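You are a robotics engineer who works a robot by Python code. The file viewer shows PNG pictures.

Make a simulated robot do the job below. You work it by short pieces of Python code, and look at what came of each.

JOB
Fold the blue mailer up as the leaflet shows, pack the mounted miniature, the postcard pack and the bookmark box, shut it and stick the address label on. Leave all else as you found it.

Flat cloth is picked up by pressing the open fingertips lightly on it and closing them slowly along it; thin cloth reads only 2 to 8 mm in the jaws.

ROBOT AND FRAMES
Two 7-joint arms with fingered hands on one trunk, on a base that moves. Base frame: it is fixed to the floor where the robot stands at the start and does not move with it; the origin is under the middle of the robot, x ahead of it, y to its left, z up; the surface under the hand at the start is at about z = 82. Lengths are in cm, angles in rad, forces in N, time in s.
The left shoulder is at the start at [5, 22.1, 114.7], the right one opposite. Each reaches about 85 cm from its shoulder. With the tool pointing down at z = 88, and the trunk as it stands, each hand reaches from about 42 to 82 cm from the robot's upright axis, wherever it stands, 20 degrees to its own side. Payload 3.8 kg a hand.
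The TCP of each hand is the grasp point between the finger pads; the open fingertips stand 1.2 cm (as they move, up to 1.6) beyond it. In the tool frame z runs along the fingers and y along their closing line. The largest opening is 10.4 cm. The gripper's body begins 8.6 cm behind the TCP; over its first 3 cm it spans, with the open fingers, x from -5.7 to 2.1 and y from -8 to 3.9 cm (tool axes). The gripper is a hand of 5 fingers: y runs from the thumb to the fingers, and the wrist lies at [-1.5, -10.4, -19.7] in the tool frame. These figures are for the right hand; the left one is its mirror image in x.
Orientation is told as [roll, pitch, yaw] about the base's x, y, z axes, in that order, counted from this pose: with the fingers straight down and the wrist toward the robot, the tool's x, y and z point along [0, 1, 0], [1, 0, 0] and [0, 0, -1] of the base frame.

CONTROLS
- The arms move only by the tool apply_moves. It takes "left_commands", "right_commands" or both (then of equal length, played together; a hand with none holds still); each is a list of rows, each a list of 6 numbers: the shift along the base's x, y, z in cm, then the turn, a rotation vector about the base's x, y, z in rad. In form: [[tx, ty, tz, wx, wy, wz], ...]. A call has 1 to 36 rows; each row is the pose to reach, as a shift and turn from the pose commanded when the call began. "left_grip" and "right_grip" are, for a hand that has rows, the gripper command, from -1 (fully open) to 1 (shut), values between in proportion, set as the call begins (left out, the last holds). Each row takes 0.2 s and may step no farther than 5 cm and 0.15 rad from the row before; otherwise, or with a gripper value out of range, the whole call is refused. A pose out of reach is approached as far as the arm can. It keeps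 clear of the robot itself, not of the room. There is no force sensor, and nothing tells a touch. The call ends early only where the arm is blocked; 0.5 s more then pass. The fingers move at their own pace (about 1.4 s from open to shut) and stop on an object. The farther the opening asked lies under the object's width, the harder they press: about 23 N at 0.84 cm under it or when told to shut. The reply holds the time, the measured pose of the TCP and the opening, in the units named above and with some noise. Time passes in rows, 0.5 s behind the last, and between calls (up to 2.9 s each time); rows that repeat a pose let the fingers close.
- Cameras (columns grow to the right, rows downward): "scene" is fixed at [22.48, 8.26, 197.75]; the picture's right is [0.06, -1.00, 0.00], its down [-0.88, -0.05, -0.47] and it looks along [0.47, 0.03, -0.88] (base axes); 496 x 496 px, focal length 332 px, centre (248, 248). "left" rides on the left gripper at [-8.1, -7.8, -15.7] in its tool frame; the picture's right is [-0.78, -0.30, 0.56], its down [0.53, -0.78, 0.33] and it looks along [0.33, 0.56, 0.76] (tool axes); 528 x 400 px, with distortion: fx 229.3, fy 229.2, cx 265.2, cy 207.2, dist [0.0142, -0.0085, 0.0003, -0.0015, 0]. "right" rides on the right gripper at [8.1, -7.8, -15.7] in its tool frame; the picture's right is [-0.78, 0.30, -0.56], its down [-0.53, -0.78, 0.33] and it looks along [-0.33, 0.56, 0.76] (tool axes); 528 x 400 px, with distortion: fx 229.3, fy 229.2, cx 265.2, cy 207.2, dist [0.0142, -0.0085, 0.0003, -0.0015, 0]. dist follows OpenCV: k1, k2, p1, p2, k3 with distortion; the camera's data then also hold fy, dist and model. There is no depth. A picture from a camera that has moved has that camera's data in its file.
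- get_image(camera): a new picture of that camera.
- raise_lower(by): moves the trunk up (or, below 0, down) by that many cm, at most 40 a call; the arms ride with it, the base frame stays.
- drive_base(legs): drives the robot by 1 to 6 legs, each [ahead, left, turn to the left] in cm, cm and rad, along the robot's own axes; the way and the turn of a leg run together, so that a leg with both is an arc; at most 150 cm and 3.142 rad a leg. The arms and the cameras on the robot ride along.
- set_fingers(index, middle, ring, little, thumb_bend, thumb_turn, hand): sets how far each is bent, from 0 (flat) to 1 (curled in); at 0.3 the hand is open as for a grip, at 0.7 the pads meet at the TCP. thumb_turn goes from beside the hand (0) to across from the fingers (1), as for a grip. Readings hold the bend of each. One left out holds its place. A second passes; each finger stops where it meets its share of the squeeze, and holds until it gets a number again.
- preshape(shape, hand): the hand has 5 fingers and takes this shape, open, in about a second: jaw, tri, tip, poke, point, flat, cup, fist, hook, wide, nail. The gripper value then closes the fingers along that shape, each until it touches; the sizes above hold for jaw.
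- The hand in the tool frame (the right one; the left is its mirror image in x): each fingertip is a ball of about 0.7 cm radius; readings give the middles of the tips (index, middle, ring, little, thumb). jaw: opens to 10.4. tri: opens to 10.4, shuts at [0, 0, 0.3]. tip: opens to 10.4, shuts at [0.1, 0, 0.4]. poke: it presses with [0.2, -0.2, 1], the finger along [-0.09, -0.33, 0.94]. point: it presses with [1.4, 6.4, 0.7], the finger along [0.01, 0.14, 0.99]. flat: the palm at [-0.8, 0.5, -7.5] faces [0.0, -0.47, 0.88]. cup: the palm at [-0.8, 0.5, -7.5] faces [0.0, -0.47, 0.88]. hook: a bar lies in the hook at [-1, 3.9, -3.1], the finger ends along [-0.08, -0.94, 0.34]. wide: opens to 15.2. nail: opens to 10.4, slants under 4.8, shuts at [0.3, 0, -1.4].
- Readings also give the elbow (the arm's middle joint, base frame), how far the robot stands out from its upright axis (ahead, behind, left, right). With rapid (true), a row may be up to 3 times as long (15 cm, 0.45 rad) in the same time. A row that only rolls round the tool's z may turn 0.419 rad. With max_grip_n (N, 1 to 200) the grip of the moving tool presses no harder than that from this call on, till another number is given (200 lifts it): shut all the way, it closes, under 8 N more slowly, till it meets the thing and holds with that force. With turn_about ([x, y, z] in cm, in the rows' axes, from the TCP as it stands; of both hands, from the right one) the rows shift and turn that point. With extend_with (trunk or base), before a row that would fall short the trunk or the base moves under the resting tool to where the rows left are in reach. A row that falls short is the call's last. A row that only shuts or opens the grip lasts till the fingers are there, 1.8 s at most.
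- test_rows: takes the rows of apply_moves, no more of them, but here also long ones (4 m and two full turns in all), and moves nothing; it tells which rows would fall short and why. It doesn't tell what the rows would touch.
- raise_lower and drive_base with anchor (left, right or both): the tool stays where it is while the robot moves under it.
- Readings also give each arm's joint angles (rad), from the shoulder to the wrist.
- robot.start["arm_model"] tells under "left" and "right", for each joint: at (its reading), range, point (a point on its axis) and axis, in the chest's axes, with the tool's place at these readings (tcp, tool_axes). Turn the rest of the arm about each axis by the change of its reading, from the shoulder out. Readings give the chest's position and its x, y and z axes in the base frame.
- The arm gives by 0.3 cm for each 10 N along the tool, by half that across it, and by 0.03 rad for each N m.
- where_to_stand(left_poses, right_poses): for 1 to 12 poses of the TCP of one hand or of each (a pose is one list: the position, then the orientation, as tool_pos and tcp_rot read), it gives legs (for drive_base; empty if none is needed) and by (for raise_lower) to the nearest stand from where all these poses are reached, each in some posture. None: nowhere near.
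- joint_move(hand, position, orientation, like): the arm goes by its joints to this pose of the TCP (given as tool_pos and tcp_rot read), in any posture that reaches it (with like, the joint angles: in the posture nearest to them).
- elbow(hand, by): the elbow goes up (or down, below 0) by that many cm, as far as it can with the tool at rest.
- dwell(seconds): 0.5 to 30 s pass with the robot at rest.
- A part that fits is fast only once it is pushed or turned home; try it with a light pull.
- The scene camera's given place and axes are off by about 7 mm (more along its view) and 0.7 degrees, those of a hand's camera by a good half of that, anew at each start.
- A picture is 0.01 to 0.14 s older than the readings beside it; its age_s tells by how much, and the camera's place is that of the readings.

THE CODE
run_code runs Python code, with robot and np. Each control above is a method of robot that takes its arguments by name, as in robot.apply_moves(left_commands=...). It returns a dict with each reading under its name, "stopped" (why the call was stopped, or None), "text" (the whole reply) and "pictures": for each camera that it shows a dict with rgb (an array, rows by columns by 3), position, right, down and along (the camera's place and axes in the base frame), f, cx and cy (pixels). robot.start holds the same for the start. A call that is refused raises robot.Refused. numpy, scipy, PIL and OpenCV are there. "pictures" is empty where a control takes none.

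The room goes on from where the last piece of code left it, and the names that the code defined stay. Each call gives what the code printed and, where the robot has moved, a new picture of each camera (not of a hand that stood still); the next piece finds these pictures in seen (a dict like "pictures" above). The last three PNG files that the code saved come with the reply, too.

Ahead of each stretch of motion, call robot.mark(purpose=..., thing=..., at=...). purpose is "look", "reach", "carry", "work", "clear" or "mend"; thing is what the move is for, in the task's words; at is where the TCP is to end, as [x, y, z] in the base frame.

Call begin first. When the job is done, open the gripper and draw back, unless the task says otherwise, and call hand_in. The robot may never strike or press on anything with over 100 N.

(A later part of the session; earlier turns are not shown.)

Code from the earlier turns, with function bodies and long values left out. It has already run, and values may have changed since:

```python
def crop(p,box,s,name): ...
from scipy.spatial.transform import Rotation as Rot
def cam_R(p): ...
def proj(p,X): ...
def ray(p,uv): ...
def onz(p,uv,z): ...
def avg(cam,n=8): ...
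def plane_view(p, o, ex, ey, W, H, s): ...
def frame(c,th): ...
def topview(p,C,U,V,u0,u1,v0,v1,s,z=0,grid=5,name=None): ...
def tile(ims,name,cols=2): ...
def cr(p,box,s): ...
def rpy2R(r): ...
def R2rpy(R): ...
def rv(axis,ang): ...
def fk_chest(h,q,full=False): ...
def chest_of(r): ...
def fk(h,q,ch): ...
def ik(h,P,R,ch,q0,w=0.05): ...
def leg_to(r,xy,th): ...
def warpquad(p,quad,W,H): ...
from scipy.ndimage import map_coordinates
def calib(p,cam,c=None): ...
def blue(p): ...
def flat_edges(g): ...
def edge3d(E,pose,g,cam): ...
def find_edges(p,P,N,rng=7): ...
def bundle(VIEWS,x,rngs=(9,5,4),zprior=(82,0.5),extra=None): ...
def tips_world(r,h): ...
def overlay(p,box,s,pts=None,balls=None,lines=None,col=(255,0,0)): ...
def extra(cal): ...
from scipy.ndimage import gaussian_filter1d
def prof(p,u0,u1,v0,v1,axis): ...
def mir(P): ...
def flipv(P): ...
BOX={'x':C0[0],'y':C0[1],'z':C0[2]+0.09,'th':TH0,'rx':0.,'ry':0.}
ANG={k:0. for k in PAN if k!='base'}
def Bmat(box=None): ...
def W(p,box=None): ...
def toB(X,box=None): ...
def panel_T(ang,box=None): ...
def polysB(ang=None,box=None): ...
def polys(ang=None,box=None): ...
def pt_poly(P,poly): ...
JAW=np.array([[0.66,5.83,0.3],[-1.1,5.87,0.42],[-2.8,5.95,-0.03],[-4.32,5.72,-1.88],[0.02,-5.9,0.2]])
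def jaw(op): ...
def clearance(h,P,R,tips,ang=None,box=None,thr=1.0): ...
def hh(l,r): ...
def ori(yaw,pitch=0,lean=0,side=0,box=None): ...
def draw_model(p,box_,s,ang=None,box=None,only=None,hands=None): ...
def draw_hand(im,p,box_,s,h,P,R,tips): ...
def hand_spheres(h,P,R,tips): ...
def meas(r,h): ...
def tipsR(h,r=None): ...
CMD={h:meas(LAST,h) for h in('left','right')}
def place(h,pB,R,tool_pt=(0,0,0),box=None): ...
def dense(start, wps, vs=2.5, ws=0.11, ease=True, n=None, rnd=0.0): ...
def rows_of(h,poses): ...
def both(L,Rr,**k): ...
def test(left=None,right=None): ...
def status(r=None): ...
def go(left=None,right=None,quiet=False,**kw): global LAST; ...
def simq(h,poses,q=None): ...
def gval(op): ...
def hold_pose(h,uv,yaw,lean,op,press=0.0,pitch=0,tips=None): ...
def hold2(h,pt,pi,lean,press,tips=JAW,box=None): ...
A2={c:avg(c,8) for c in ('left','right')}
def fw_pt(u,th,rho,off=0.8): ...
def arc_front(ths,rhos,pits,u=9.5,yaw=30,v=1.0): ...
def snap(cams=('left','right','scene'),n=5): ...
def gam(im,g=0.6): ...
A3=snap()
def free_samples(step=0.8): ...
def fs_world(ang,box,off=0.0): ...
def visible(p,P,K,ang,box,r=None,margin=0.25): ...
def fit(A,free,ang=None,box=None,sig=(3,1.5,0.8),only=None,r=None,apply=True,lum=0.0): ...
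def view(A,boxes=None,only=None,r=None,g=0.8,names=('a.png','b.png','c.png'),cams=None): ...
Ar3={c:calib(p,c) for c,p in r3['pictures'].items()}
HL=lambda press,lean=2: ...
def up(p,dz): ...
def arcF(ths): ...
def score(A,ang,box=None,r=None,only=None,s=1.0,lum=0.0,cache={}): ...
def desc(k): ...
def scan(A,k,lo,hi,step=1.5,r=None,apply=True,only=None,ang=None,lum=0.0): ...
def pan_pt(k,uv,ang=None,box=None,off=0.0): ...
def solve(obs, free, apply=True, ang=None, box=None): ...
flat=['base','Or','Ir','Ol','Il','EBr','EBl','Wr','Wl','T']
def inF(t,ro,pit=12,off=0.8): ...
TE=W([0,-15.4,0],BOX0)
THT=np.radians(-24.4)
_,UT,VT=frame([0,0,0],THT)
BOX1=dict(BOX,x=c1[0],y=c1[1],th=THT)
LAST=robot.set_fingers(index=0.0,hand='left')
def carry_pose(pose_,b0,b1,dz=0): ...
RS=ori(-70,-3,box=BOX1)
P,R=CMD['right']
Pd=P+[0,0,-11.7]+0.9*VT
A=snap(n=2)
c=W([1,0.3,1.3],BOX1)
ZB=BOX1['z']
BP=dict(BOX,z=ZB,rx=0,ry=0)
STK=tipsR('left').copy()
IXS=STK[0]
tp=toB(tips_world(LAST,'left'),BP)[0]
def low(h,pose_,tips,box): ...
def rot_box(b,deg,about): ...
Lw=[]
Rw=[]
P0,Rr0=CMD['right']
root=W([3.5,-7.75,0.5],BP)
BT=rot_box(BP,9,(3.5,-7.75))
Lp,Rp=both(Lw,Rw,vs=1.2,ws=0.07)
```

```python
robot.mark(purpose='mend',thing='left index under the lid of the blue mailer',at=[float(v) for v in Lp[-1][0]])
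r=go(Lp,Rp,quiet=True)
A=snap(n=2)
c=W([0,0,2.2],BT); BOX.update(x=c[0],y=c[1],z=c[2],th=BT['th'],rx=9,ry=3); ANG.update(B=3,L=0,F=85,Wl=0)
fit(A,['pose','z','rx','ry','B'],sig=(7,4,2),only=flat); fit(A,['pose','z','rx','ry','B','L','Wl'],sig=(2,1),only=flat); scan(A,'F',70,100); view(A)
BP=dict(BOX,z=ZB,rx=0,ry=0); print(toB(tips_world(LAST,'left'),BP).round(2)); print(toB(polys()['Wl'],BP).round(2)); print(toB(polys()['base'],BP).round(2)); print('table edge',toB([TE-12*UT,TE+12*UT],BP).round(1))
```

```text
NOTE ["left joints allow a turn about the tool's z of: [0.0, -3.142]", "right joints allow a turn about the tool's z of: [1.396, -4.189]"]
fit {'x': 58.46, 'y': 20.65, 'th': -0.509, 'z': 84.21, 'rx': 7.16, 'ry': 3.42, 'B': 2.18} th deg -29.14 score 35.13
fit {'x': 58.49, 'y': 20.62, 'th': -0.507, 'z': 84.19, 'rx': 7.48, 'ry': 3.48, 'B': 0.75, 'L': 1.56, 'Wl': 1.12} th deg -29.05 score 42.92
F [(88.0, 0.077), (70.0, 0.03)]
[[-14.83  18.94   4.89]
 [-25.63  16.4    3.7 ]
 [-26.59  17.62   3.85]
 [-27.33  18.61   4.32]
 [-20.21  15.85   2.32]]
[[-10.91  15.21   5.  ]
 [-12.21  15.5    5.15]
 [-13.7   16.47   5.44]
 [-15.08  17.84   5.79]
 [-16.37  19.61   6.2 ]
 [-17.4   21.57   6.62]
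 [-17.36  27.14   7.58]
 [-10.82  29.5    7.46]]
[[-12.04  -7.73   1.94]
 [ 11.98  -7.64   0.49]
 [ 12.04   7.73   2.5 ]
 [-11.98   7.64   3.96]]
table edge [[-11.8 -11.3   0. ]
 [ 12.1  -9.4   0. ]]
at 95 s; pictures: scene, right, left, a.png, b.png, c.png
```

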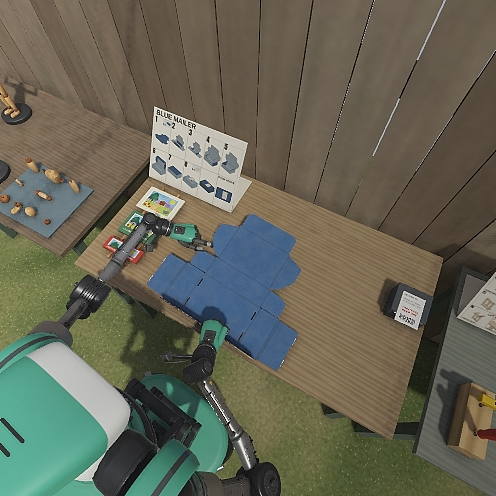

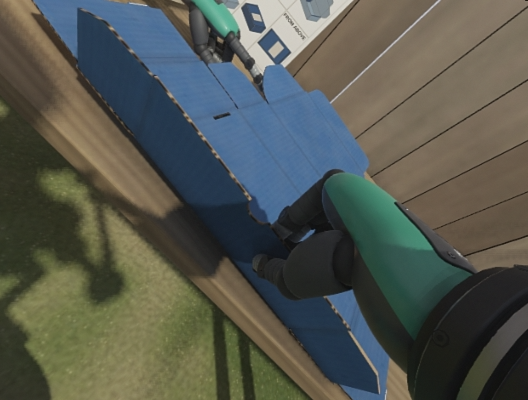

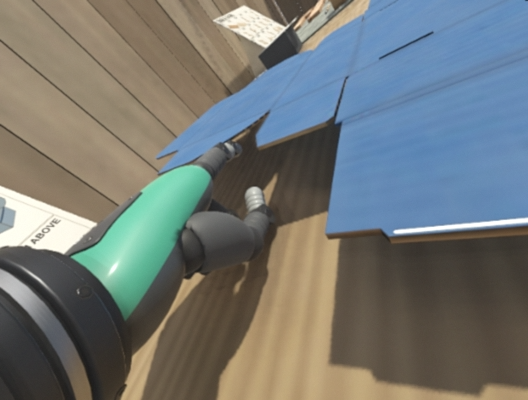

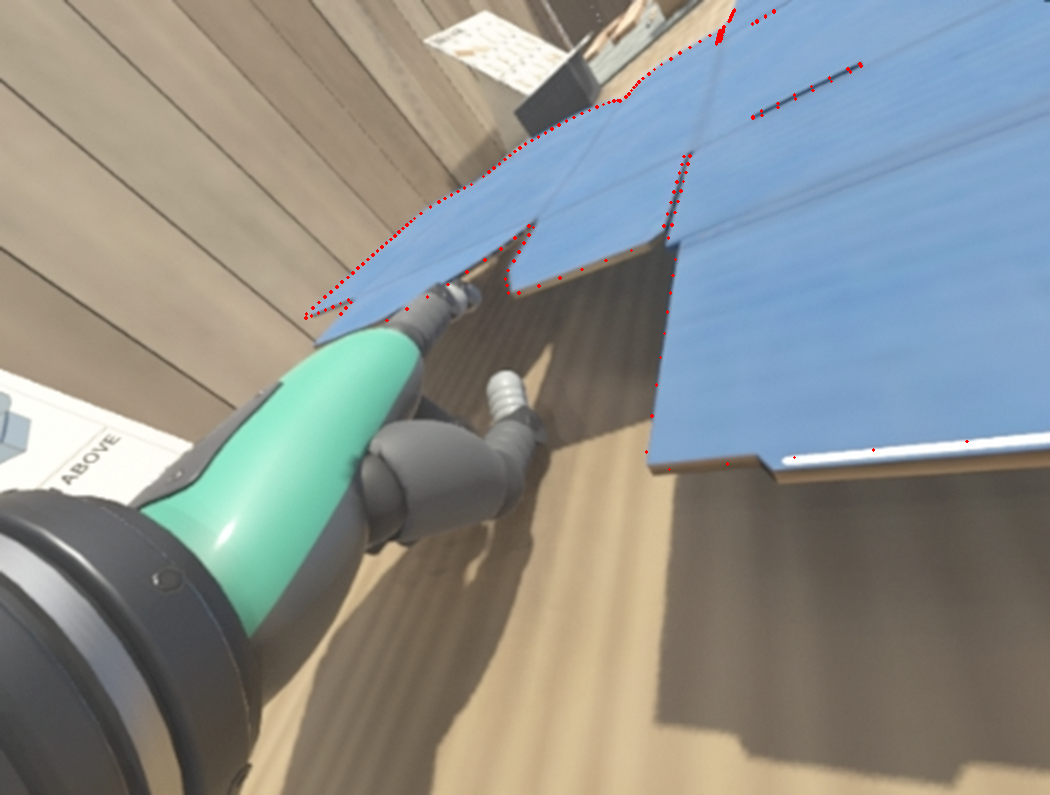

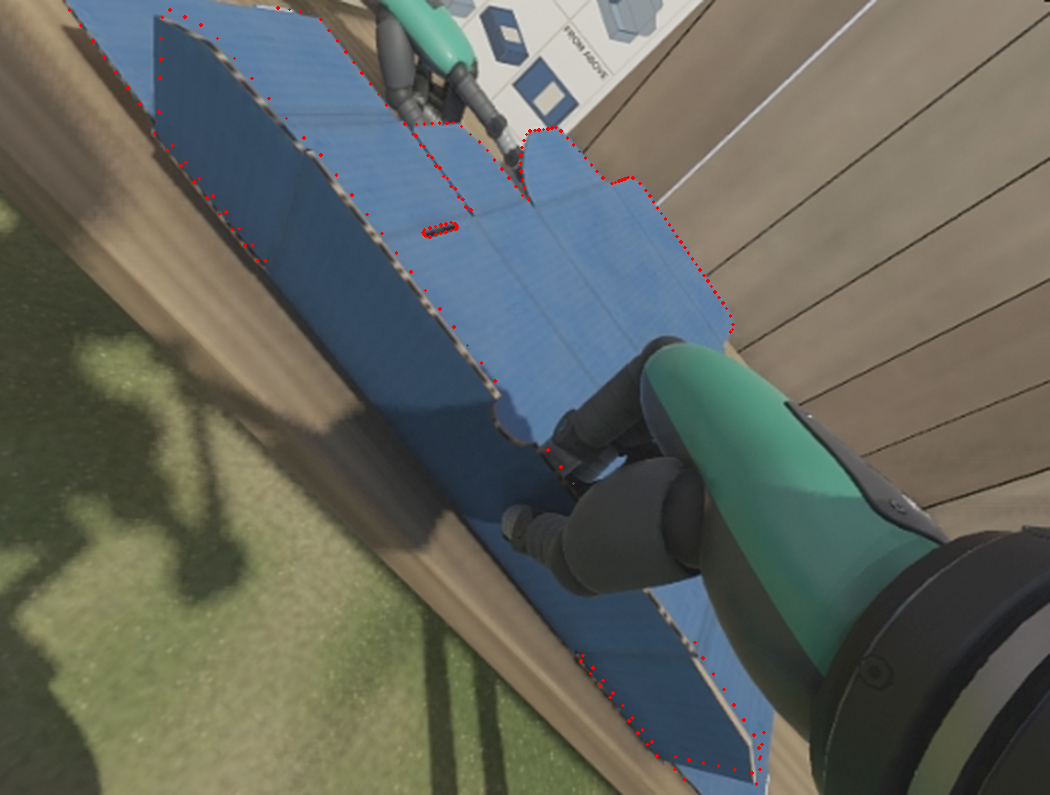

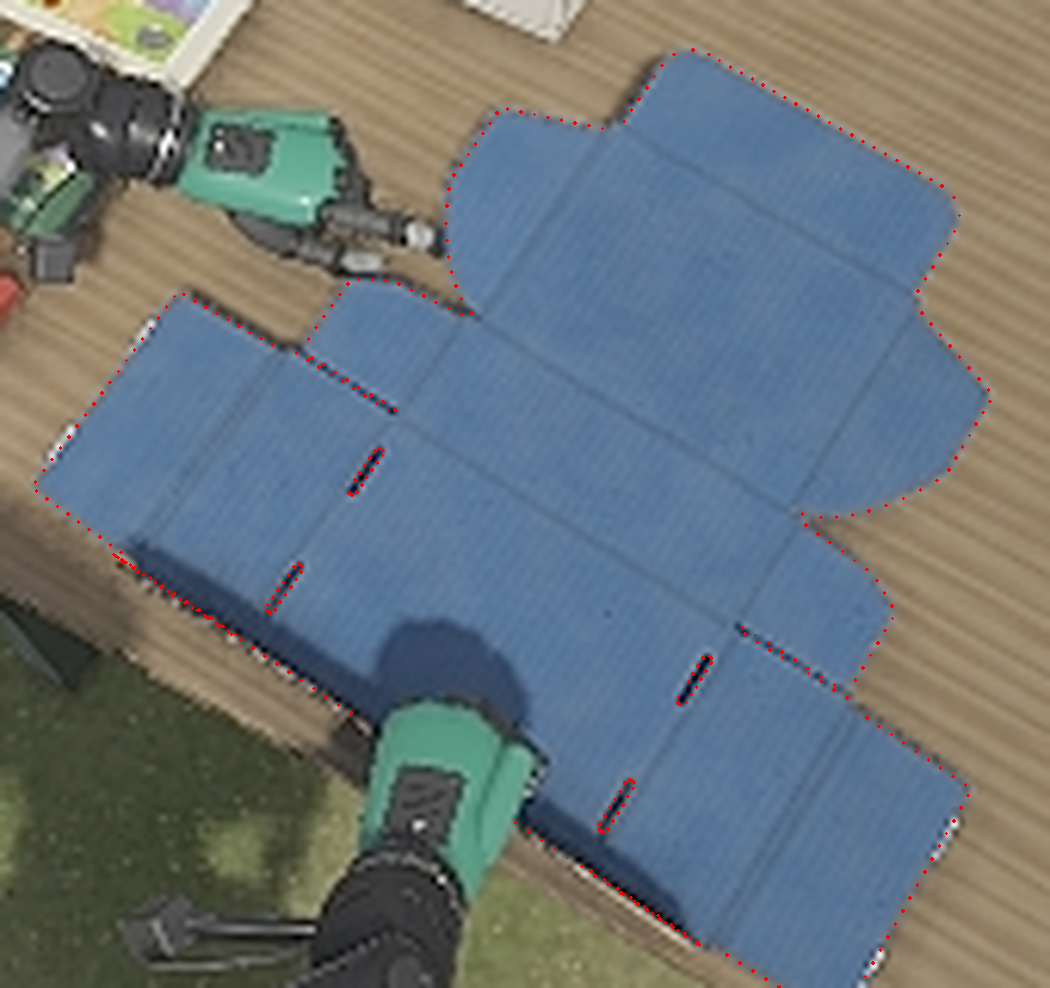

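```python
HR=lambda press,lean=24,box=None,v=-2.0,u=0.0: hold2('right',(u+5.85,v+0.35),(u-5.85,v-0.35),lean,press,box=box)
hp=HR(0,box=BP); print(toB(hp[0]+JAW@hp[1].T,BP).round(1).tolist(),clearance('right',*hp,JAW,dict(ANG,F=87,B=128,L=0),BP))
P0,Rr0=CMD['right']
mid=Rot.from_rotvec(0.25*Rot.from_matrix(hp[1]@Rr0.T).as_rotvec()).as_matrix()@Rr0
wps=[(P0+[0,0,0.3],Rr0,0.15),(P0+[0,0,6.8],Rr0,2.2),(W([2,-5.5,12.5],BP),mid),HR(-9.0,box=BP)]
Rp=dense(CMD['right'],wps,vs=2.5,ws=0.13); print(len(Rp)); test(right=Rp); print(simq('right',Rp+[hp]))
for p in Rp[5::2]: print(clearance('right',*p,JAW,thr=0.8))
```

```text
[[-5.9, -2.4, 0.8], [-5.9, -0.7, 1.4], [-6.0, 0.7, 2.5], [-5.7, 1.3, 4.8], [5.9, -1.6, 0.8]] {('base', 'index'): 0.0, ('base', 'middle'): 0.61, ('base', 'thumb'): 0.0, ('F', 'index'): 0.62, ('F', 'thumb'): 0.24, ('F', 'palm'): 0.79, ('L', 'ring'): 0.9, ('L', 'little'): -1.05, ('L', 'palm'): -1.35, ('L', 'wrist'): -3.18, ('T', 'wrist'): -4.06, ('Wr', 'wrist'): -2.07, ('tbl', 'index'): -2.05, ('tbl', 'middle'): -1.45, ('tbl', 'ring'): -0.34, ('tbl', 'thumb'): -2.05}
16
TEST every row is in reach
right fingertips at the last pose, as now bent (base frame): [[57.1, 22.1, 91.5], [58.0, 21.2, 92.5], [59.0, 20.2, 93.3], [60.0, 20.0, 94.9], [56.6, 20.7, 91.8]]
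(array([ 0.84,  0.6 , -0.96,  1.88,  1.05, -1.01, -0.8 ]), np.float64(0.0))
{}
{}
{}
{}
{}
{}
at 95 s; pictures: scene
```

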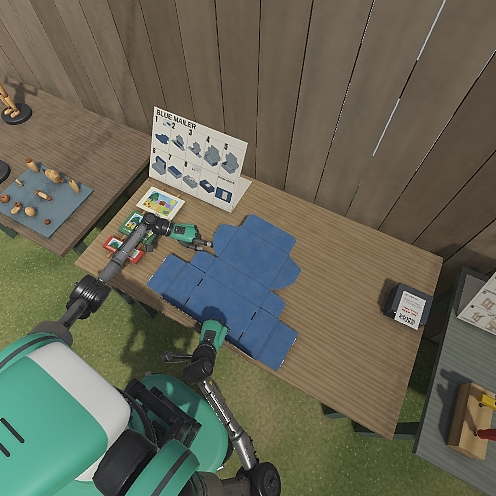

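```python
robot.mark(purpose='reach',thing='base of the blue mailer, to hold it',at=[float(v) for v in hp[0]])
r=go(right=Rp,right_grip=-1.0,max_grip_n=200,quiet=True)
A=snap(n=2)
BOX.update(rx=5,ry=7,z=ZB+2.8)
fit(A,['pose','z','rx','ry','B'],sig=(7,4,2),only=flat); fit(A,['pose','z','rx','ry','B','L','Or'],sig=(2,1),only=flat); scan(A,'F',70,100); view(A)
BP=dict(BOX,z=ZB,rx=0,ry=0); print(toB(tips_world(LAST,'left'),BP).round(2)); print(toB(polys()['Wl'],BP).round(2)); print(toB(polys()['base'],BP).round(2)); print('table edge',toB([TE-12*UT,TE+12*UT],BP).round(1))
```

```text
NOTE ["right joints allow a turn about the tool's z of: [2.618, -2.967]"]
fit {'x': 58.12, 'y': 18.97, 'th': -0.565, 'z': 86.11, 'rx': -3.51, 'ry': 9.45, 'B': -2.71} th deg -32.38 score 21.81
fit {'x': 58.57, 'y': 19.23, 'th': -0.591, 'z': 86.03, 'rx': 2.57, 'ry': 7.46, 'B': -10.85, 'L': 1.52, 'Or': -1.85} th deg -33.84 score 22.52
F [(79.0, 0.044), (85.0, 0.035), (100.0, 0.013)]
[[-17.58  16.83   4.85]
 [-28.05  13.41   3.7 ]
 [-29.11  14.54   3.84]
 [-29.93  15.48   4.3 ]
 [-22.61  13.29   2.33]]
[[-11.05  15.28   4.76]
 [-12.34  15.58   4.92]
 [-13.84  16.57   5.02]
 [-15.25  17.96   5.07]
 [-16.57  19.75   5.05]
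 [-17.64  21.73   4.98]
 [-17.75  27.34   4.32]
 [-11.31  29.68   3.07]]
[[-11.95  -7.78   5.28]
 [ 11.91  -7.71   2.16]
 [ 11.95   7.78   2.85]
 [-11.91   7.71   5.98]]
table edge [[-11.9 -13.1   0. ]
 [ 11.8  -9.2   0. ]]
at 105 s; pictures: scene, right, a.png, b.png, c.png
```

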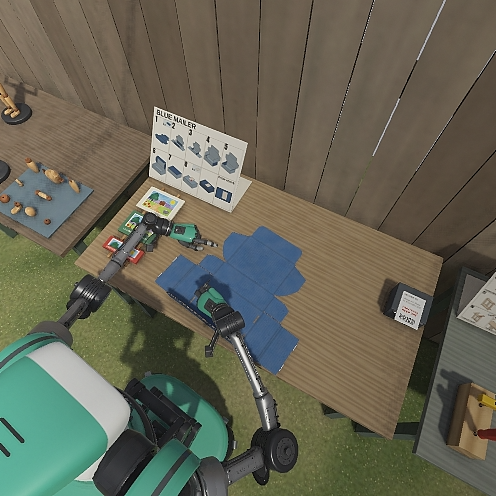

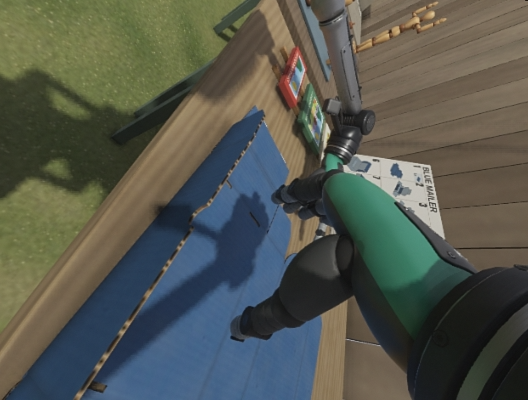

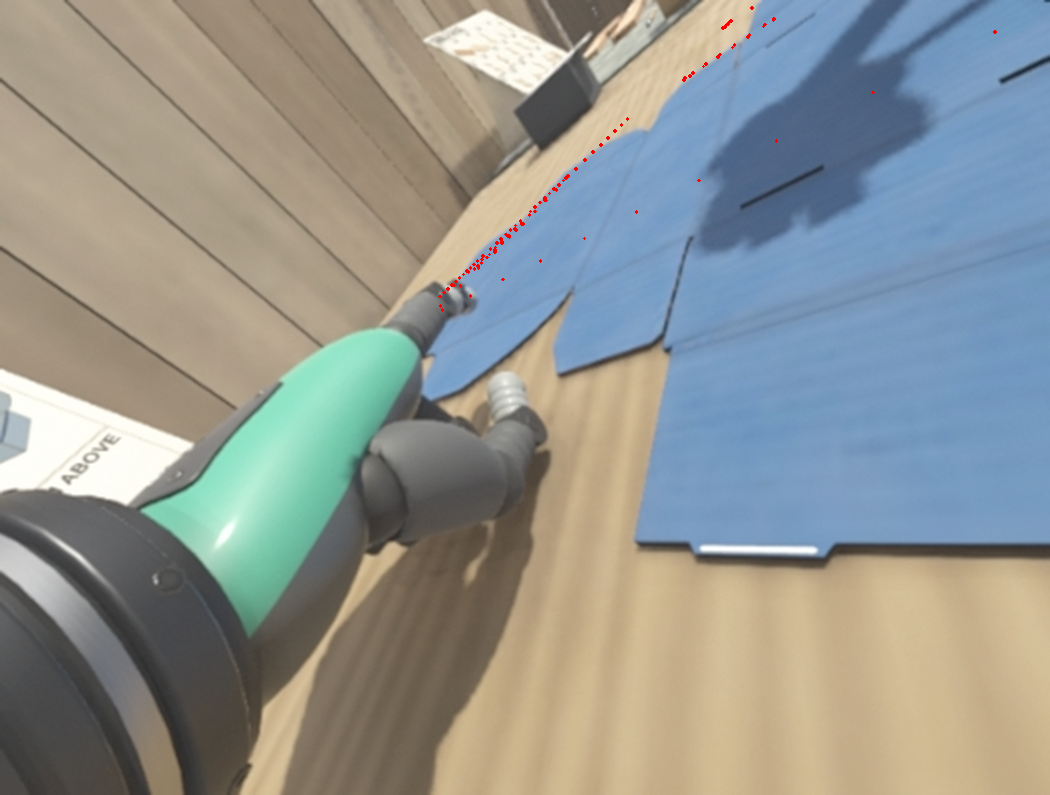

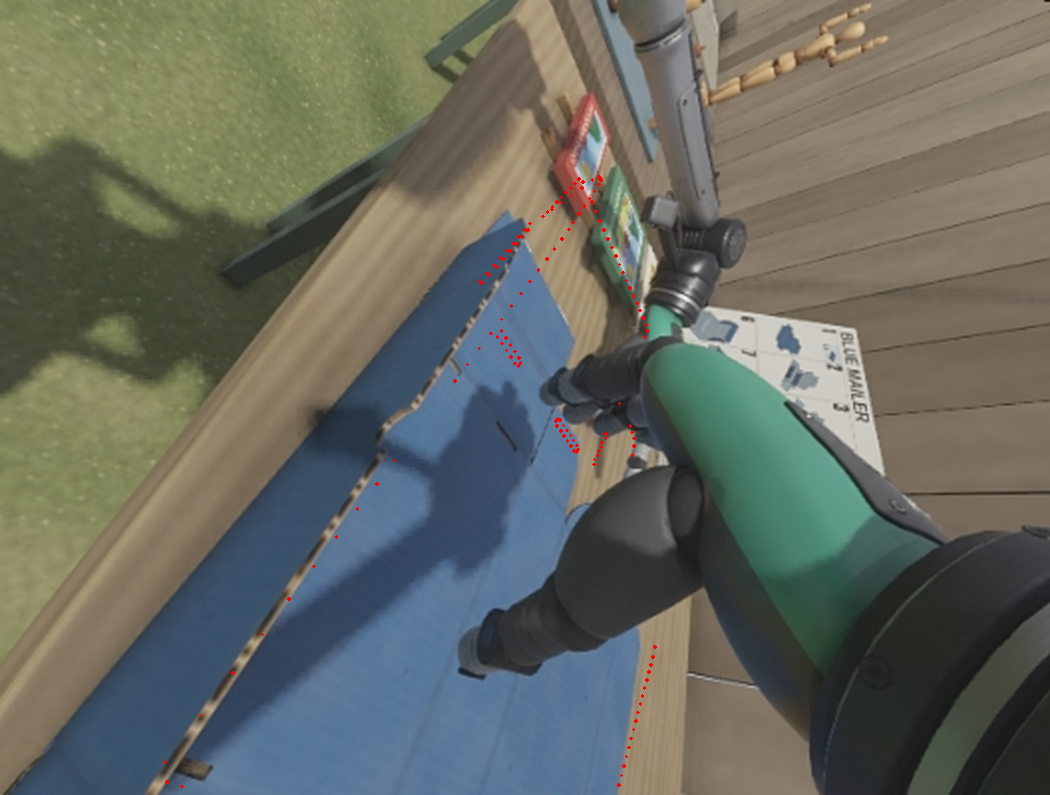

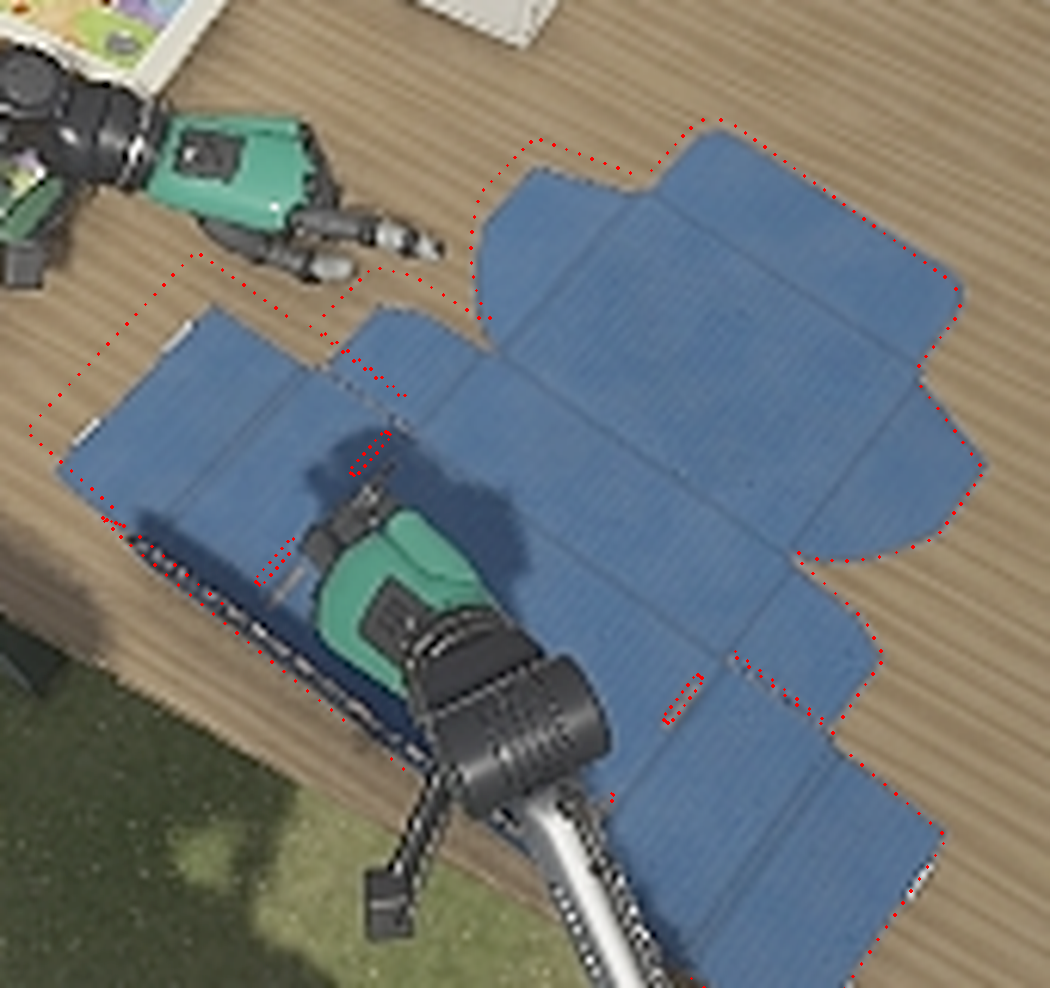

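```python
BOX.update(z=ZB,rx=0,ry=0,th=np.radians(-33.5)); ANG.update({k:0. for k in ANG}); ANG['F']=86
A=snap(n=3)
fit({'scene':A['scene']},['pose'],sig=(6,3,1.5),only=flat); fit(A,['pose'],sig=(2,1),only=flat); scan(A,'F',75,100,1)
print('table edge',toB([TE-12*UT,TE+12*UT]).round(1))
# refine table edge from this and earlier views
def table_edge(p,us):
    out=[]
    f=p['rgb'].astype(float); G=(f[...,0]-f[...,1])/(f[...,0]+f[...,1]+10)
    for u in us:
        vs=np.arange(-2,2,0.05); X=TE+u*UT+vs[:,None]*VT; X[:,2]=ZB-0.1; uv=proj(p,X)
        if uv.min()<3 or uv[:,0].max()>p['rgb'].shape[1]-3 or uv[:,1].max()>p['rgb'].shape[0]-3: continue
        pr=map_coordinates(G,[uv[:,1],uv[:,0]],order=1); d=gaussian_filter1d(pr,3,order=1); out.append((u,round(vs[d.argmax()],2),round(d.max(),3)))
    return out
print(table_edge(calib(A2['left'],'left'),range(-20,30,3)))
print(table_edge(Ar3['left'],range(-20,30,3)) if Ar3 else '')
print(table_edge(A3['left'],range(-20,30,3)))
print(table_edge(A['scene'],range(-45,55,10)))
view(A,cams=['right','scene'])
```

```text
fit {'x': 58.88, 'y': 19.44, 'th': -0.585} th deg -33.5 score 24.62
fit {'x': 58.93, 'y': 19.49, 'th': -0.587} th deg -33.65 score 43.23
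F [(85.0, 0.069), (87.0, 0.068)]
table edge [[-11.6 -13.2   0. ]
 [ 12.1  -9.4   0. ]]
[(-2, np.float64(-0.25), np.float64(0.009)), (1, np.float64(-0.3), np.float64(0.006)), (4, np.float64(-1.7), np.float64(0.001)), (7, np.float64(1.75), np.float64(0.001)), (10, np.float64(1.3), np.float64(0.002))]

[(-2, np.float64(-0.2), np.float64(0.012)), (1, np.float64(-0.25), np.float64(0.015)), (4, np.float64(-0.25), np.float64(0.013))]
[(-45, np.float64(-0.9), np.float64(0.0)), (-35, np.float64(-0.6), np.float64(0.007)), (-25, np.float64(-0.5), np.float64(0.006)), (-15, np.float64(-0.75), np.float64(0.005)), (-5, np.float64(-0.7), np.float64(0.006)), (5, np.float64(-0.65), np.float64(0.003)), (15, np.float64(-0.3), np.float64(0.001)), (25, np.float64(-0.8), np.float64(0.003)), (35, np.float64(-0.75), np.float64(0.005)), (45, np.float64(-1.1), np.float64(0.005))]
at 108 s; pictures: a.png, b.png
```

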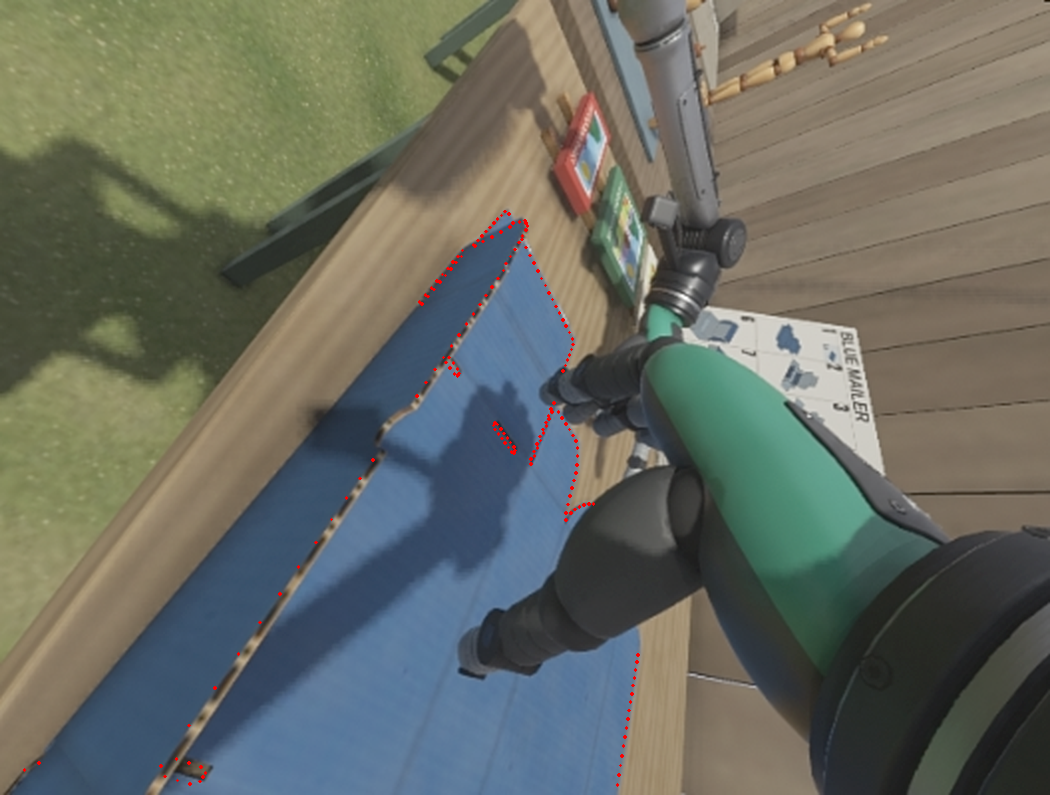

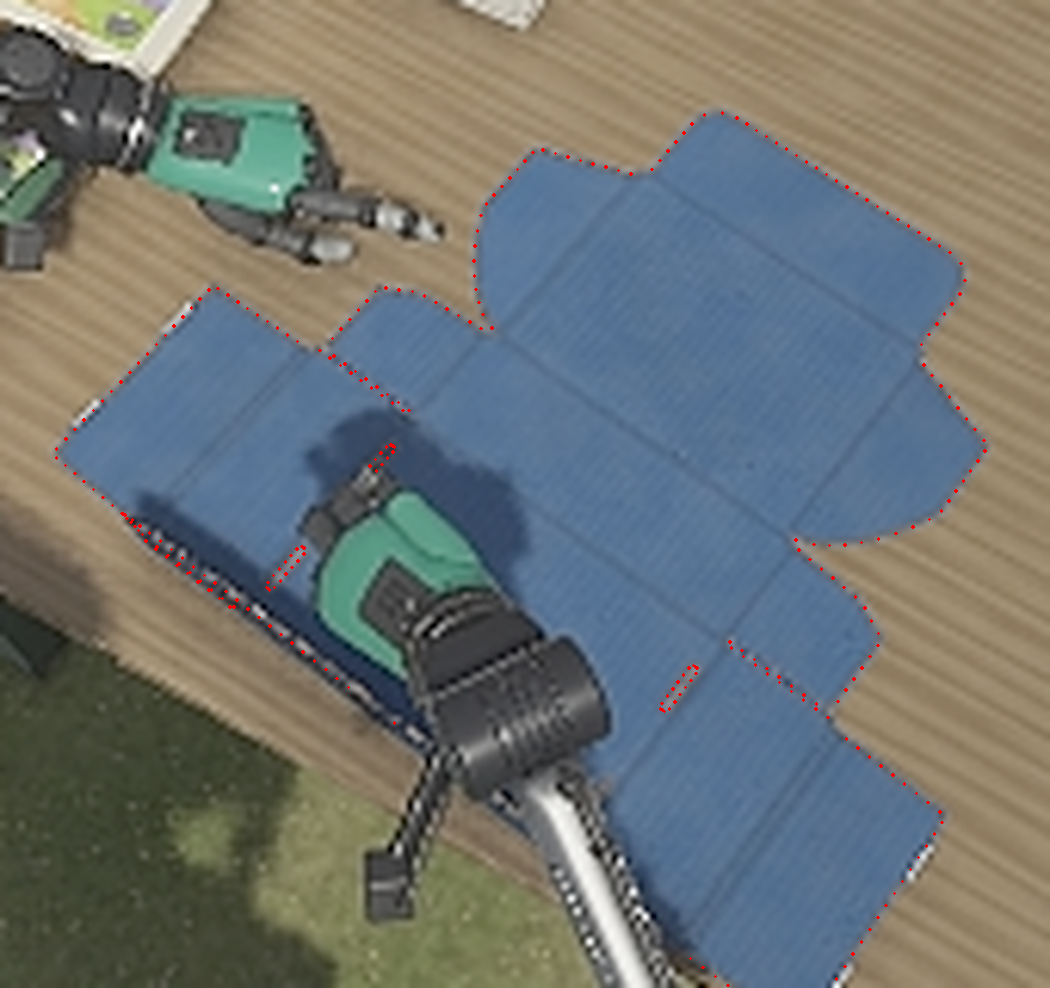

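```python
ANG['F']=86; TE=TE-0.25*VT
c=TE+3.6*VT+0.8*UT; BOXD=dict(BOX,x=c[0],y=c[1],th=THT)
HD=lambda press,box=None,lean=0: hold2('right',(5.6,-5.75),(-4.75,-0.3),lean,press,box=box)
hp=HD(-0.1); print(toB(hp[0]+JAW@hp[1].T).round(1).tolist(),clearance('right',*hp,JAW))
def mixbox(b0,b1,k): return {n:b0[n]*(1-k)+b1[n]*k for n in b0}
def tilt_pose(p,deg,box,v0=-3.6):
    o=W([0,v0,-0.1],box); Q=rv(Bmat(box)[:,0],np.radians(deg)); return o+Q@(p[0]-o),Q@p[1]
down=dense(CMD['right'],[HD(-2.0)+(2.0,),HD(0.05)+(0.7,)])
drag=[HD(0.05,mixbox(BOX,BOXD,k)) for k in np.linspace(0.25,1,4)]
tl=[tilt_pose(HD(0.2,BOXD),d,BOXD) for d in (6,12,18)]
test(right=dense(CMD['right'],[down[-1]]+drag+tl)); print(simq('right',drag+tl))
RSF=lambda box,yaw=-72,pit=24: ori(yaw,pit,box=box)
Lwait=place('left',(-21.5,17.0,5.6),RSF(BOXD),IXS,BOXD); print(low('left',Lwait,STK,BOXD),simq('left',dense(CMD['left'],[Lwait])))
robot.mark(purpose='reach',thing='base of the blue mailer',at=[float(v) for v in hp[0]])
r=go(right=down)
```

```text
[[-4.8, -0.3, 0.9], [-3.9, 1.2, 0.8], [-3.1, 2.7, 1.2], [-2.1, 3.9, 3.1], [5.6, -5.8, 0.9]] {('base', 'index'): 0.1, ('base', 'middle'): -0.02, ('base', 'ring'): 0.43, ('base', 'thumb'): 0.1, ('F', 'thumb'): 0.85, ('tbl', 'index'): 0.27, ('tbl', 'middle'): 0.15, ('tbl', 'ring'): 0.6, ('tbl', 'thumb'): 0.27}
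TEST every row is in reach
right fingertips at the last pose, as now bent (base frame): [[53.5, 28.0, 83.6], [54.5, 26.6, 83.9], [55.3, 25.3, 84.8], [55.3, 24.1, 86.9], [44.4, 20.7, 81.9]]
(array([ 0.55,  0.77, -0.89,  2.27,  0.61, -0.98, -0.09]), np.float64(0.0))
{'cam': ([-40.0, 3.0], 8.9), 'index': ([-22.0, 17.0], 4.9), 'little': ([-31.0, 20.0], 3.6), 'middle': ([-28.0, 17.0], 2.6), 'palm': ([-31.0, 15.0], 6.2), 'ring': ([-29.0, 19.0], 2.6), 'thumb': ([-32.0, 14.0], 1.6), 'wrist': ([-41.0, 13.0], 6.2)} (array([ 0.57,  0.66, -0.08,  1.19,  1.67, -1.37, -1.37]), np.float64(0.0))
NOTE ["right joints allow a turn about the tool's z of: [1.92, -2.967]"]
left tcpB [-24.26  13.84  -1.32] err [ 0.15 -0.12  0.05] [ 0.005 -0.003  0.004] w 5.0 fingers q [1.019, 0.403, -0.26, 0.625, 1.527, -1.279, -1.504] elb [-32. -25.  18.]
   tipsB [[-16.93, 16.58, 4.92], [-27.41, 13.2, 3.77], [-28.46, 14.33, 3.91], [-29.28, 15.27, 4.38], [-21.96, 13.07, 2.39]]
   tips [[-1.14, 9.63, -2.51], [0.98, -0.7, -5.9], [2.48, -0.98, -6.18], [3.7, -1.03, -6.71], [-1.78, 3.02, -2.72]] [0.0, 1.0, 1.0, 1.0, 0.99, 0.87]
right tcpB [ 0.57 -2.63  1.25] err [-0.01  0.08  0.27] [0.01  0.011 0.004] w 9.46 jaw q [0.831, 0.539, -0.885, 1.845, 0.918, -1.178, -0.058] elb [ 36. -27.  14.]
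   tipsB [[-4.91, -0.15, 1.04], [-3.86, 1.24, 0.96], [-3.17, 2.85, 1.41], [-1.97, 3.92, 3.17], [5.56, -5.67, 0.98]]
   tips [[0.66, 5.97, 0.34], [-1.07, 5.78, 0.42], [-2.81, 6.01, -0.02], [-4.35, 5.57, -1.79], [0.06, -5.85, 0.13]] [0.3, 0.31, 0.3, 0.31, 0.35, 0.97]
t 112.8 stopped None chest [16.16, 45.97, 115.18]
at 113 s; pictures: scene, right
```

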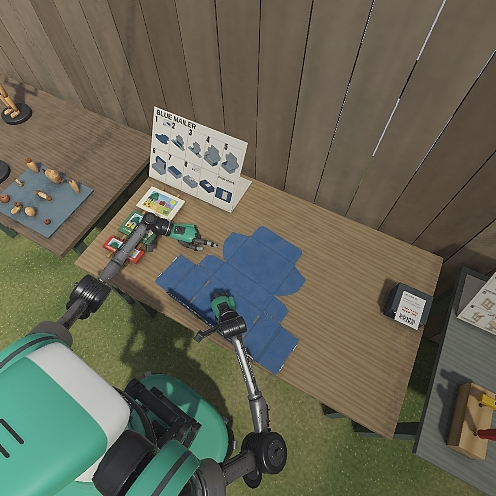

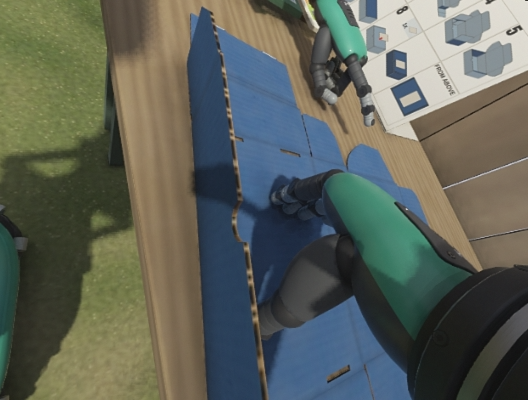

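```python
Lp,Rp=both([Lwait],drag,vs=1.2,ws=0.07)
robot.mark(purpose='work',thing='blue mailer, drawn over the table edge',at=[float(v) for v in Rp[-1][0]])
r=go(Lp,Rp,quiet=True)
A=snap(n=2); BOX.update(BOXD)
fit({'scene':A['scene']},['pose'],sig=(8,4,1.5),only=flat); fit(A,['pose'],sig=(2,1),only=flat); status()
print('table edge',toB([TE-12*UT,TE+12*UT]).round(1)); view(A)
```

```text
NOTE ["left joints allow a turn about the tool's z of: [1.745, -2.967]", "right joints allow a turn about the tool's z of: [1.571, -3.142]"]
fit {'x': 54.65, 'y': 21.39, 'th': -0.684} th deg -39.21 score 25.43
fit {'x': 54.74, 'y': 21.38, 'th': -0.687} th deg -39.36 score 43.93
left tcpB [-32.12   4.44  -0.78] err [ 0.13  0.02 -0.01] [ 0.    -0.004  0.008] w 5.0 fingers q [0.562, 0.675, -0.098, 1.201, 1.689, -1.354, -1.365] elb [-36. -35.  13.]
   tipsB [[-25.03, 7.77, 5.45], [-35.22, 3.58, 4.31], [-36.35, 4.63, 4.45], [-37.24, 5.51, 4.91], [-29.78, 3.86, 2.94]]
   tips [[-1.14, 9.63, -2.51], [0.98, -0.7, -5.9], [2.48, -0.98, -6.18], [3.7, -1.03, -6.71], [-1.78, 3.02, -2.72]] [0.0, 1.0, 1.0, 1.0, 0.99, 0.87]
right tcpB [ 1.15 -5.52  1.35] err [-0.23  0.29  0.37] [ 0.007  0.01  -0.007] w 9.04 jaw q [0.745, 0.679, -0.909, 2.084, 0.972, -1.175, -0.091] elb [ 41. -21.  14.]
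   tipsB [[-4.77, -4.47, 1.12], [-4.2, -2.73, 1.05], [-3.83, -1.14, 1.5], [-2.94, 0.2, 3.26], [6.27, -7.15, 1.0]]
   tips [[0.66, 5.97, 0.34], [-1.17, 5.91, 0.42], [-2.81, 6.01, -0.02], [-4.35, 5.57, -1.79], [0.12, -5.38, 0.24]] [0.3, 0.3, 0.3, 0.31, 0.38, 0.98]
t 116.1 stopped None chest [16.16, 45.91, 115.33]
table edge [[-11.3 -10.1   0. ]
 [ 11.9  -3.9   0. ]]
at 117 s; pictures: scene, right, left, a.png, b.png, c.png
```

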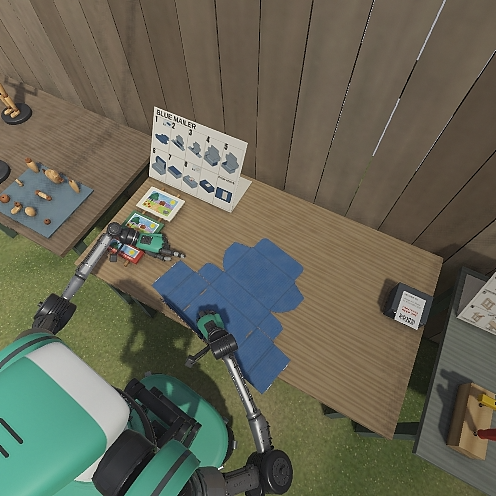

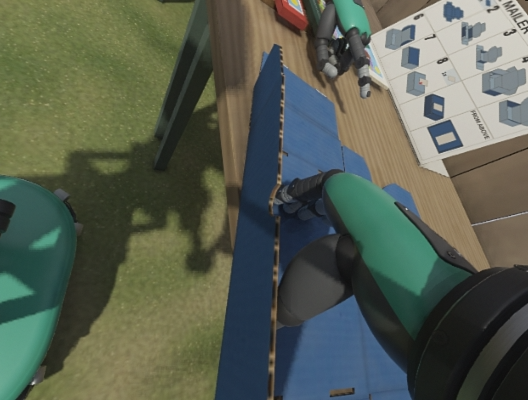

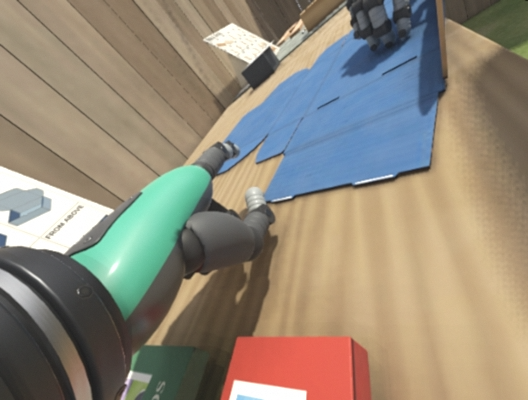

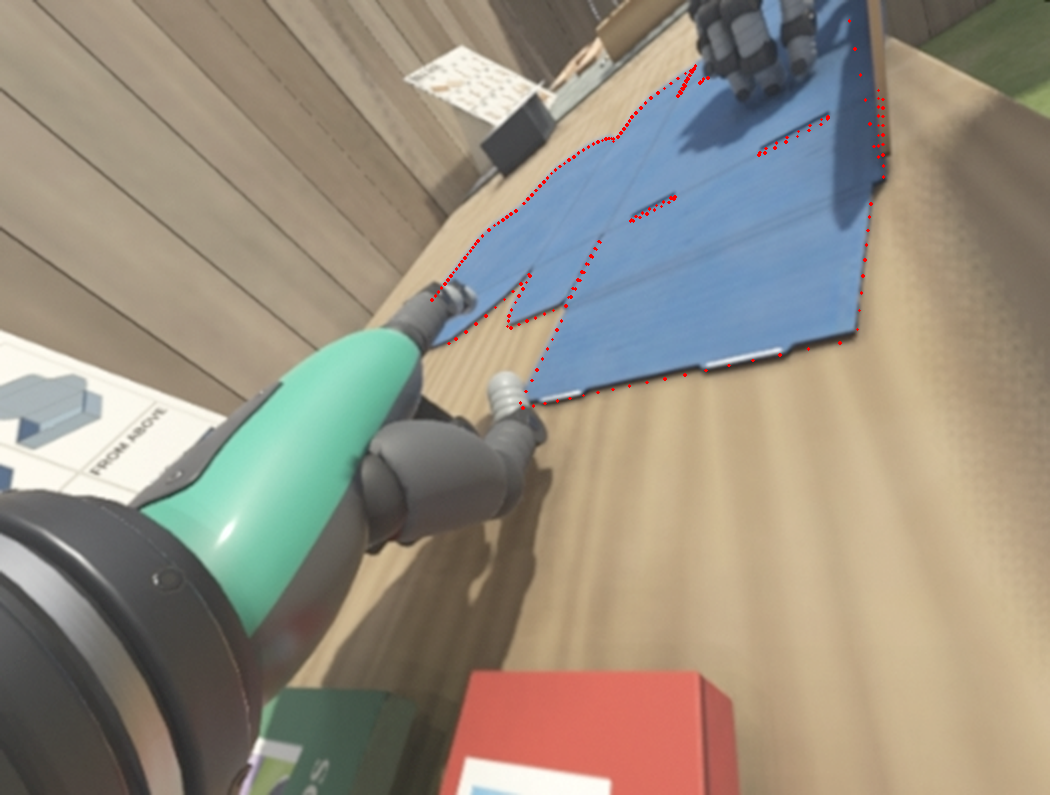

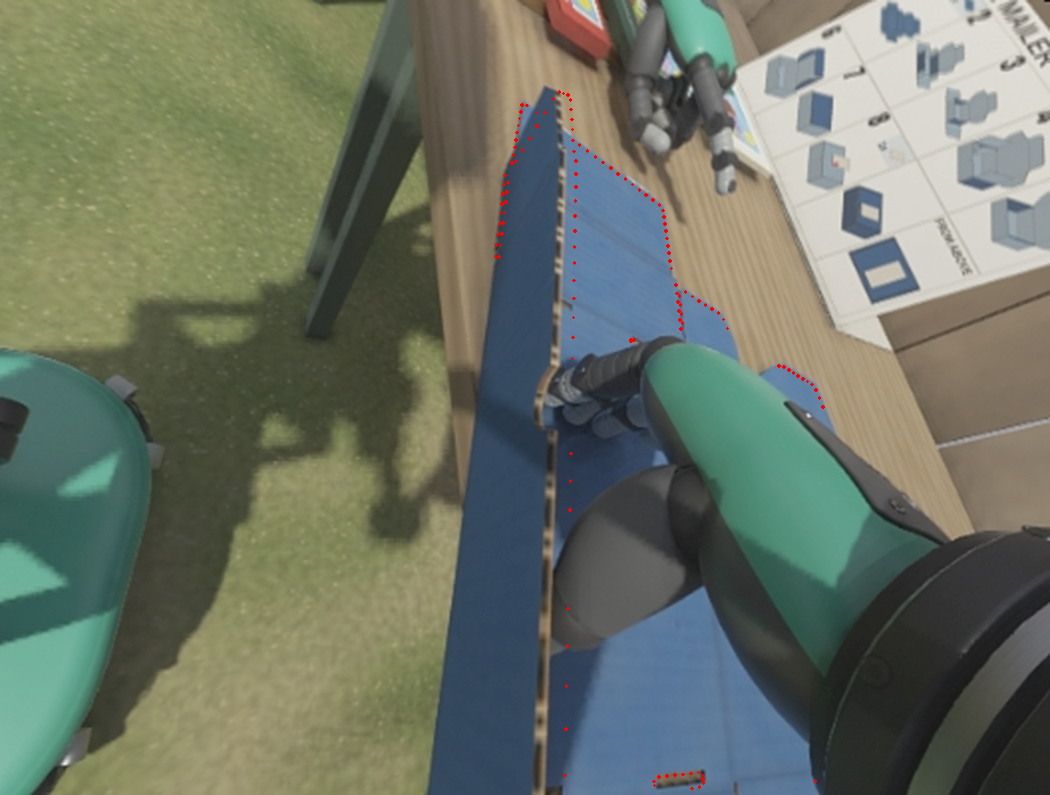

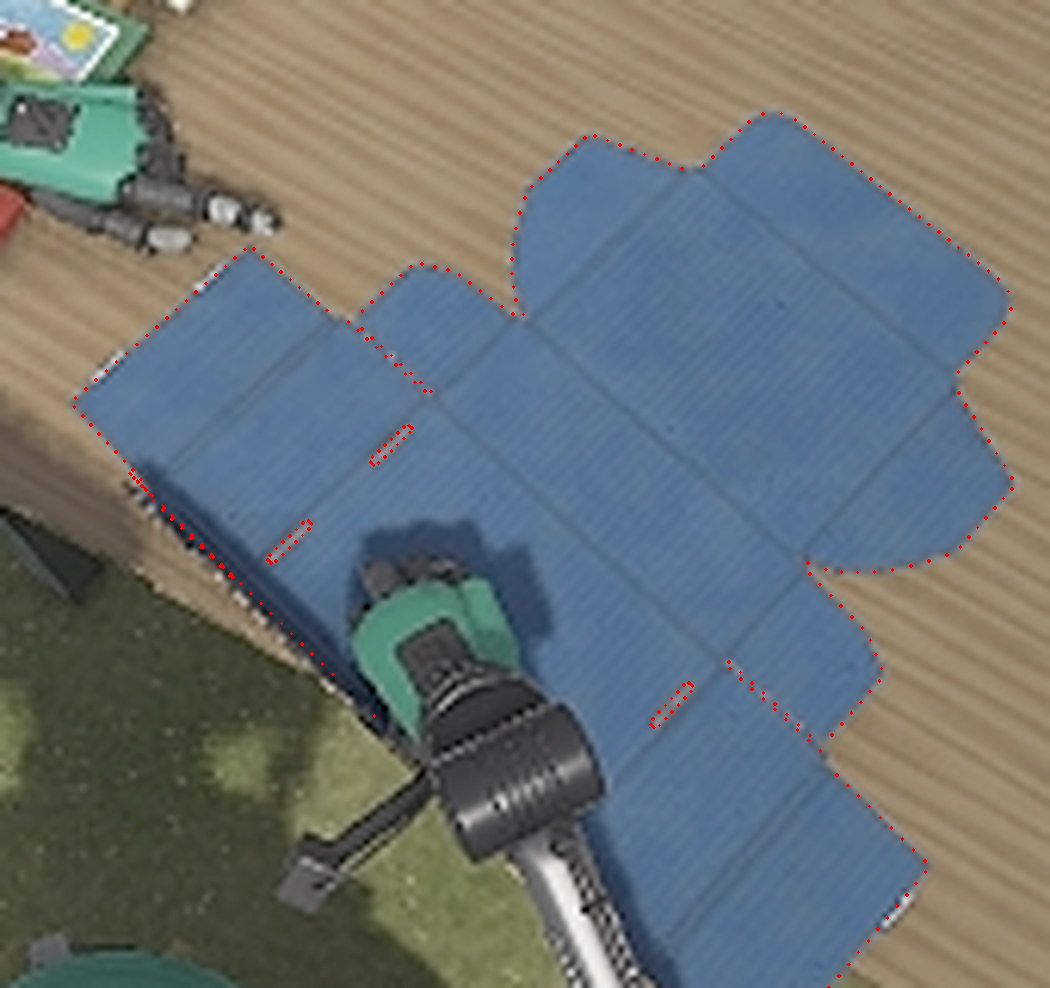

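```python
c=TE+3.7*VT+1.0*UT; BOXD=dict(BOX,x=c[0],y=c[1],th=THT)
HA=lambda box: hold2('right',(6.3,-7.0),(-5.4,-7.0),-7,-0.9,box=box)
HD=lambda press,box=None,lean=0: hold2('right',(6.0,-6.1),(-4.45,-0.85),lean,press,box=box)
B_=dict(BOX)
wps=[hold2('right',(6.3,-7.0),(-5.2,-5.0),-3,-0.7)]+[HA(mixbox(B_,BOXD,k)) for k in (0.1,0.4,0.7,1.0)]
print(clearance('right',*HA(B_),JAW,dict(ANG,F=86)))
Rp=dense(CMD['right'],wps,vs=1.0,ws=0.08); Rp2=dense(Rp[-1],[HD(-0.9,BOXD)+(1.0,)],ws=0.12)
test(right=Rp+Rp2); print(len(Rp),len(Rp2))
robot.mark(purpose='mend',thing='blue mailer, squared to the table edge',at=[float(v) for v in Rp[-1][0]])
r=go(right=Rp+Rp2,quiet=True)
A=snap(n=2); BOX.update(BOXD)
fit({'scene':A['scene']},['pose'],sig=(8,4,1.5),only=flat); fit(A,['pose'],sig=(2,1),only=flat); scan(A,'F',75,100,1); status()
print('table edge',toB([TE-12*UT,TE+12*UT]).round(1)); view(A)
```

```text
{('base', 'index'): 0.9, ('base', 'middle'): 0.57, ('base', 'ring'): 0.81, ('base', 'thumb'): 0.9, ('F', 'index'): 0.09, ('F', 'thumb'): -0.15, ('tbl', 'middle'): 0.74, ('tbl', 'ring'): 0.98}
TEST every row is in reach
right fingertips at the last pose, as now bent (base frame): [[53.3, 27.6, 83.6], [54.3, 26.2, 83.5], [55.3, 24.9, 83.9], [55.9, 23.4, 85.8], [44.3, 20.5, 83.6]]
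9 6
NOTE ["right joints allow a turn about the tool's z of: [1.571, -3.142]"]
fit {'x': 51.33, 'y': 22.44, 'th': -0.585} th deg -33.54 score 25.06
fit {'x': 51.37, 'y': 22.46, 'th': -0.587} th deg -33.64 score 43.82
F [(82.0, 0.072), (80.0, 0.067), (96.0, 0.016)]
left tcpB [-32.5   11.01  -0.83] err [ 0.12 -0.   -0.06] [-0.    -0.004  0.008] w 5.0 fingers q [0.56, 0.675, -0.098, 1.199, 1.689, -1.356, -1.365] elb [-41. -28.  13.]
   tipsB [[-25.11, 13.61, 5.4], [-35.66, 10.47, 4.26], [-36.69, 11.62, 4.4], [-37.49, 12.58, 4.86], [-30.22, 10.2, 2.89]]
   tips [[-1.14, 9.63, -2.51], [0.98, -0.7, -5.9], [2.48, -0.98, -6.18], [3.7, -1.03, -6.71], [-1.78, 3.02, -2.72]] [0.0, 1.0, 1.0, 1.0, 0.99, 0.87]
right tcpB [ 0.41 -2.76  1.84] err [-0.02  0.02 -0.09] [-0.004 -0.001  0.   ] w 9.85 jaw q [0.747, 0.698, -0.892, 2.101, 1.014, -1.199, -0.115] elb [ 38. -22.  14.]
   tipsB [[-5.19, -1.34, 1.61], [-4.75, 0.32, 1.46], [-4.23, 1.98, 1.88], [-3.27, 3.27, 3.64], [5.94, -4.82, 1.62]]
   tips [[0.64, 5.74, 0.26], [-1.07, 5.91, 0.41], [-2.81, 6.01, -0.02], [-4.35, 5.57, -1.79], [-0.01, -5.91, 0.18]] [0.3, 0.3, 0.3, 0.31, 0.34, 0.97]
t 122.7 stopped None chest [16.19, 45.92, 115.33]
table edge [[-13.2  -5.5   0. ]
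 [ 10.5  -1.7   0. ]]
at 123 s; pictures: scene, right, a.png, b.png, c.png
```

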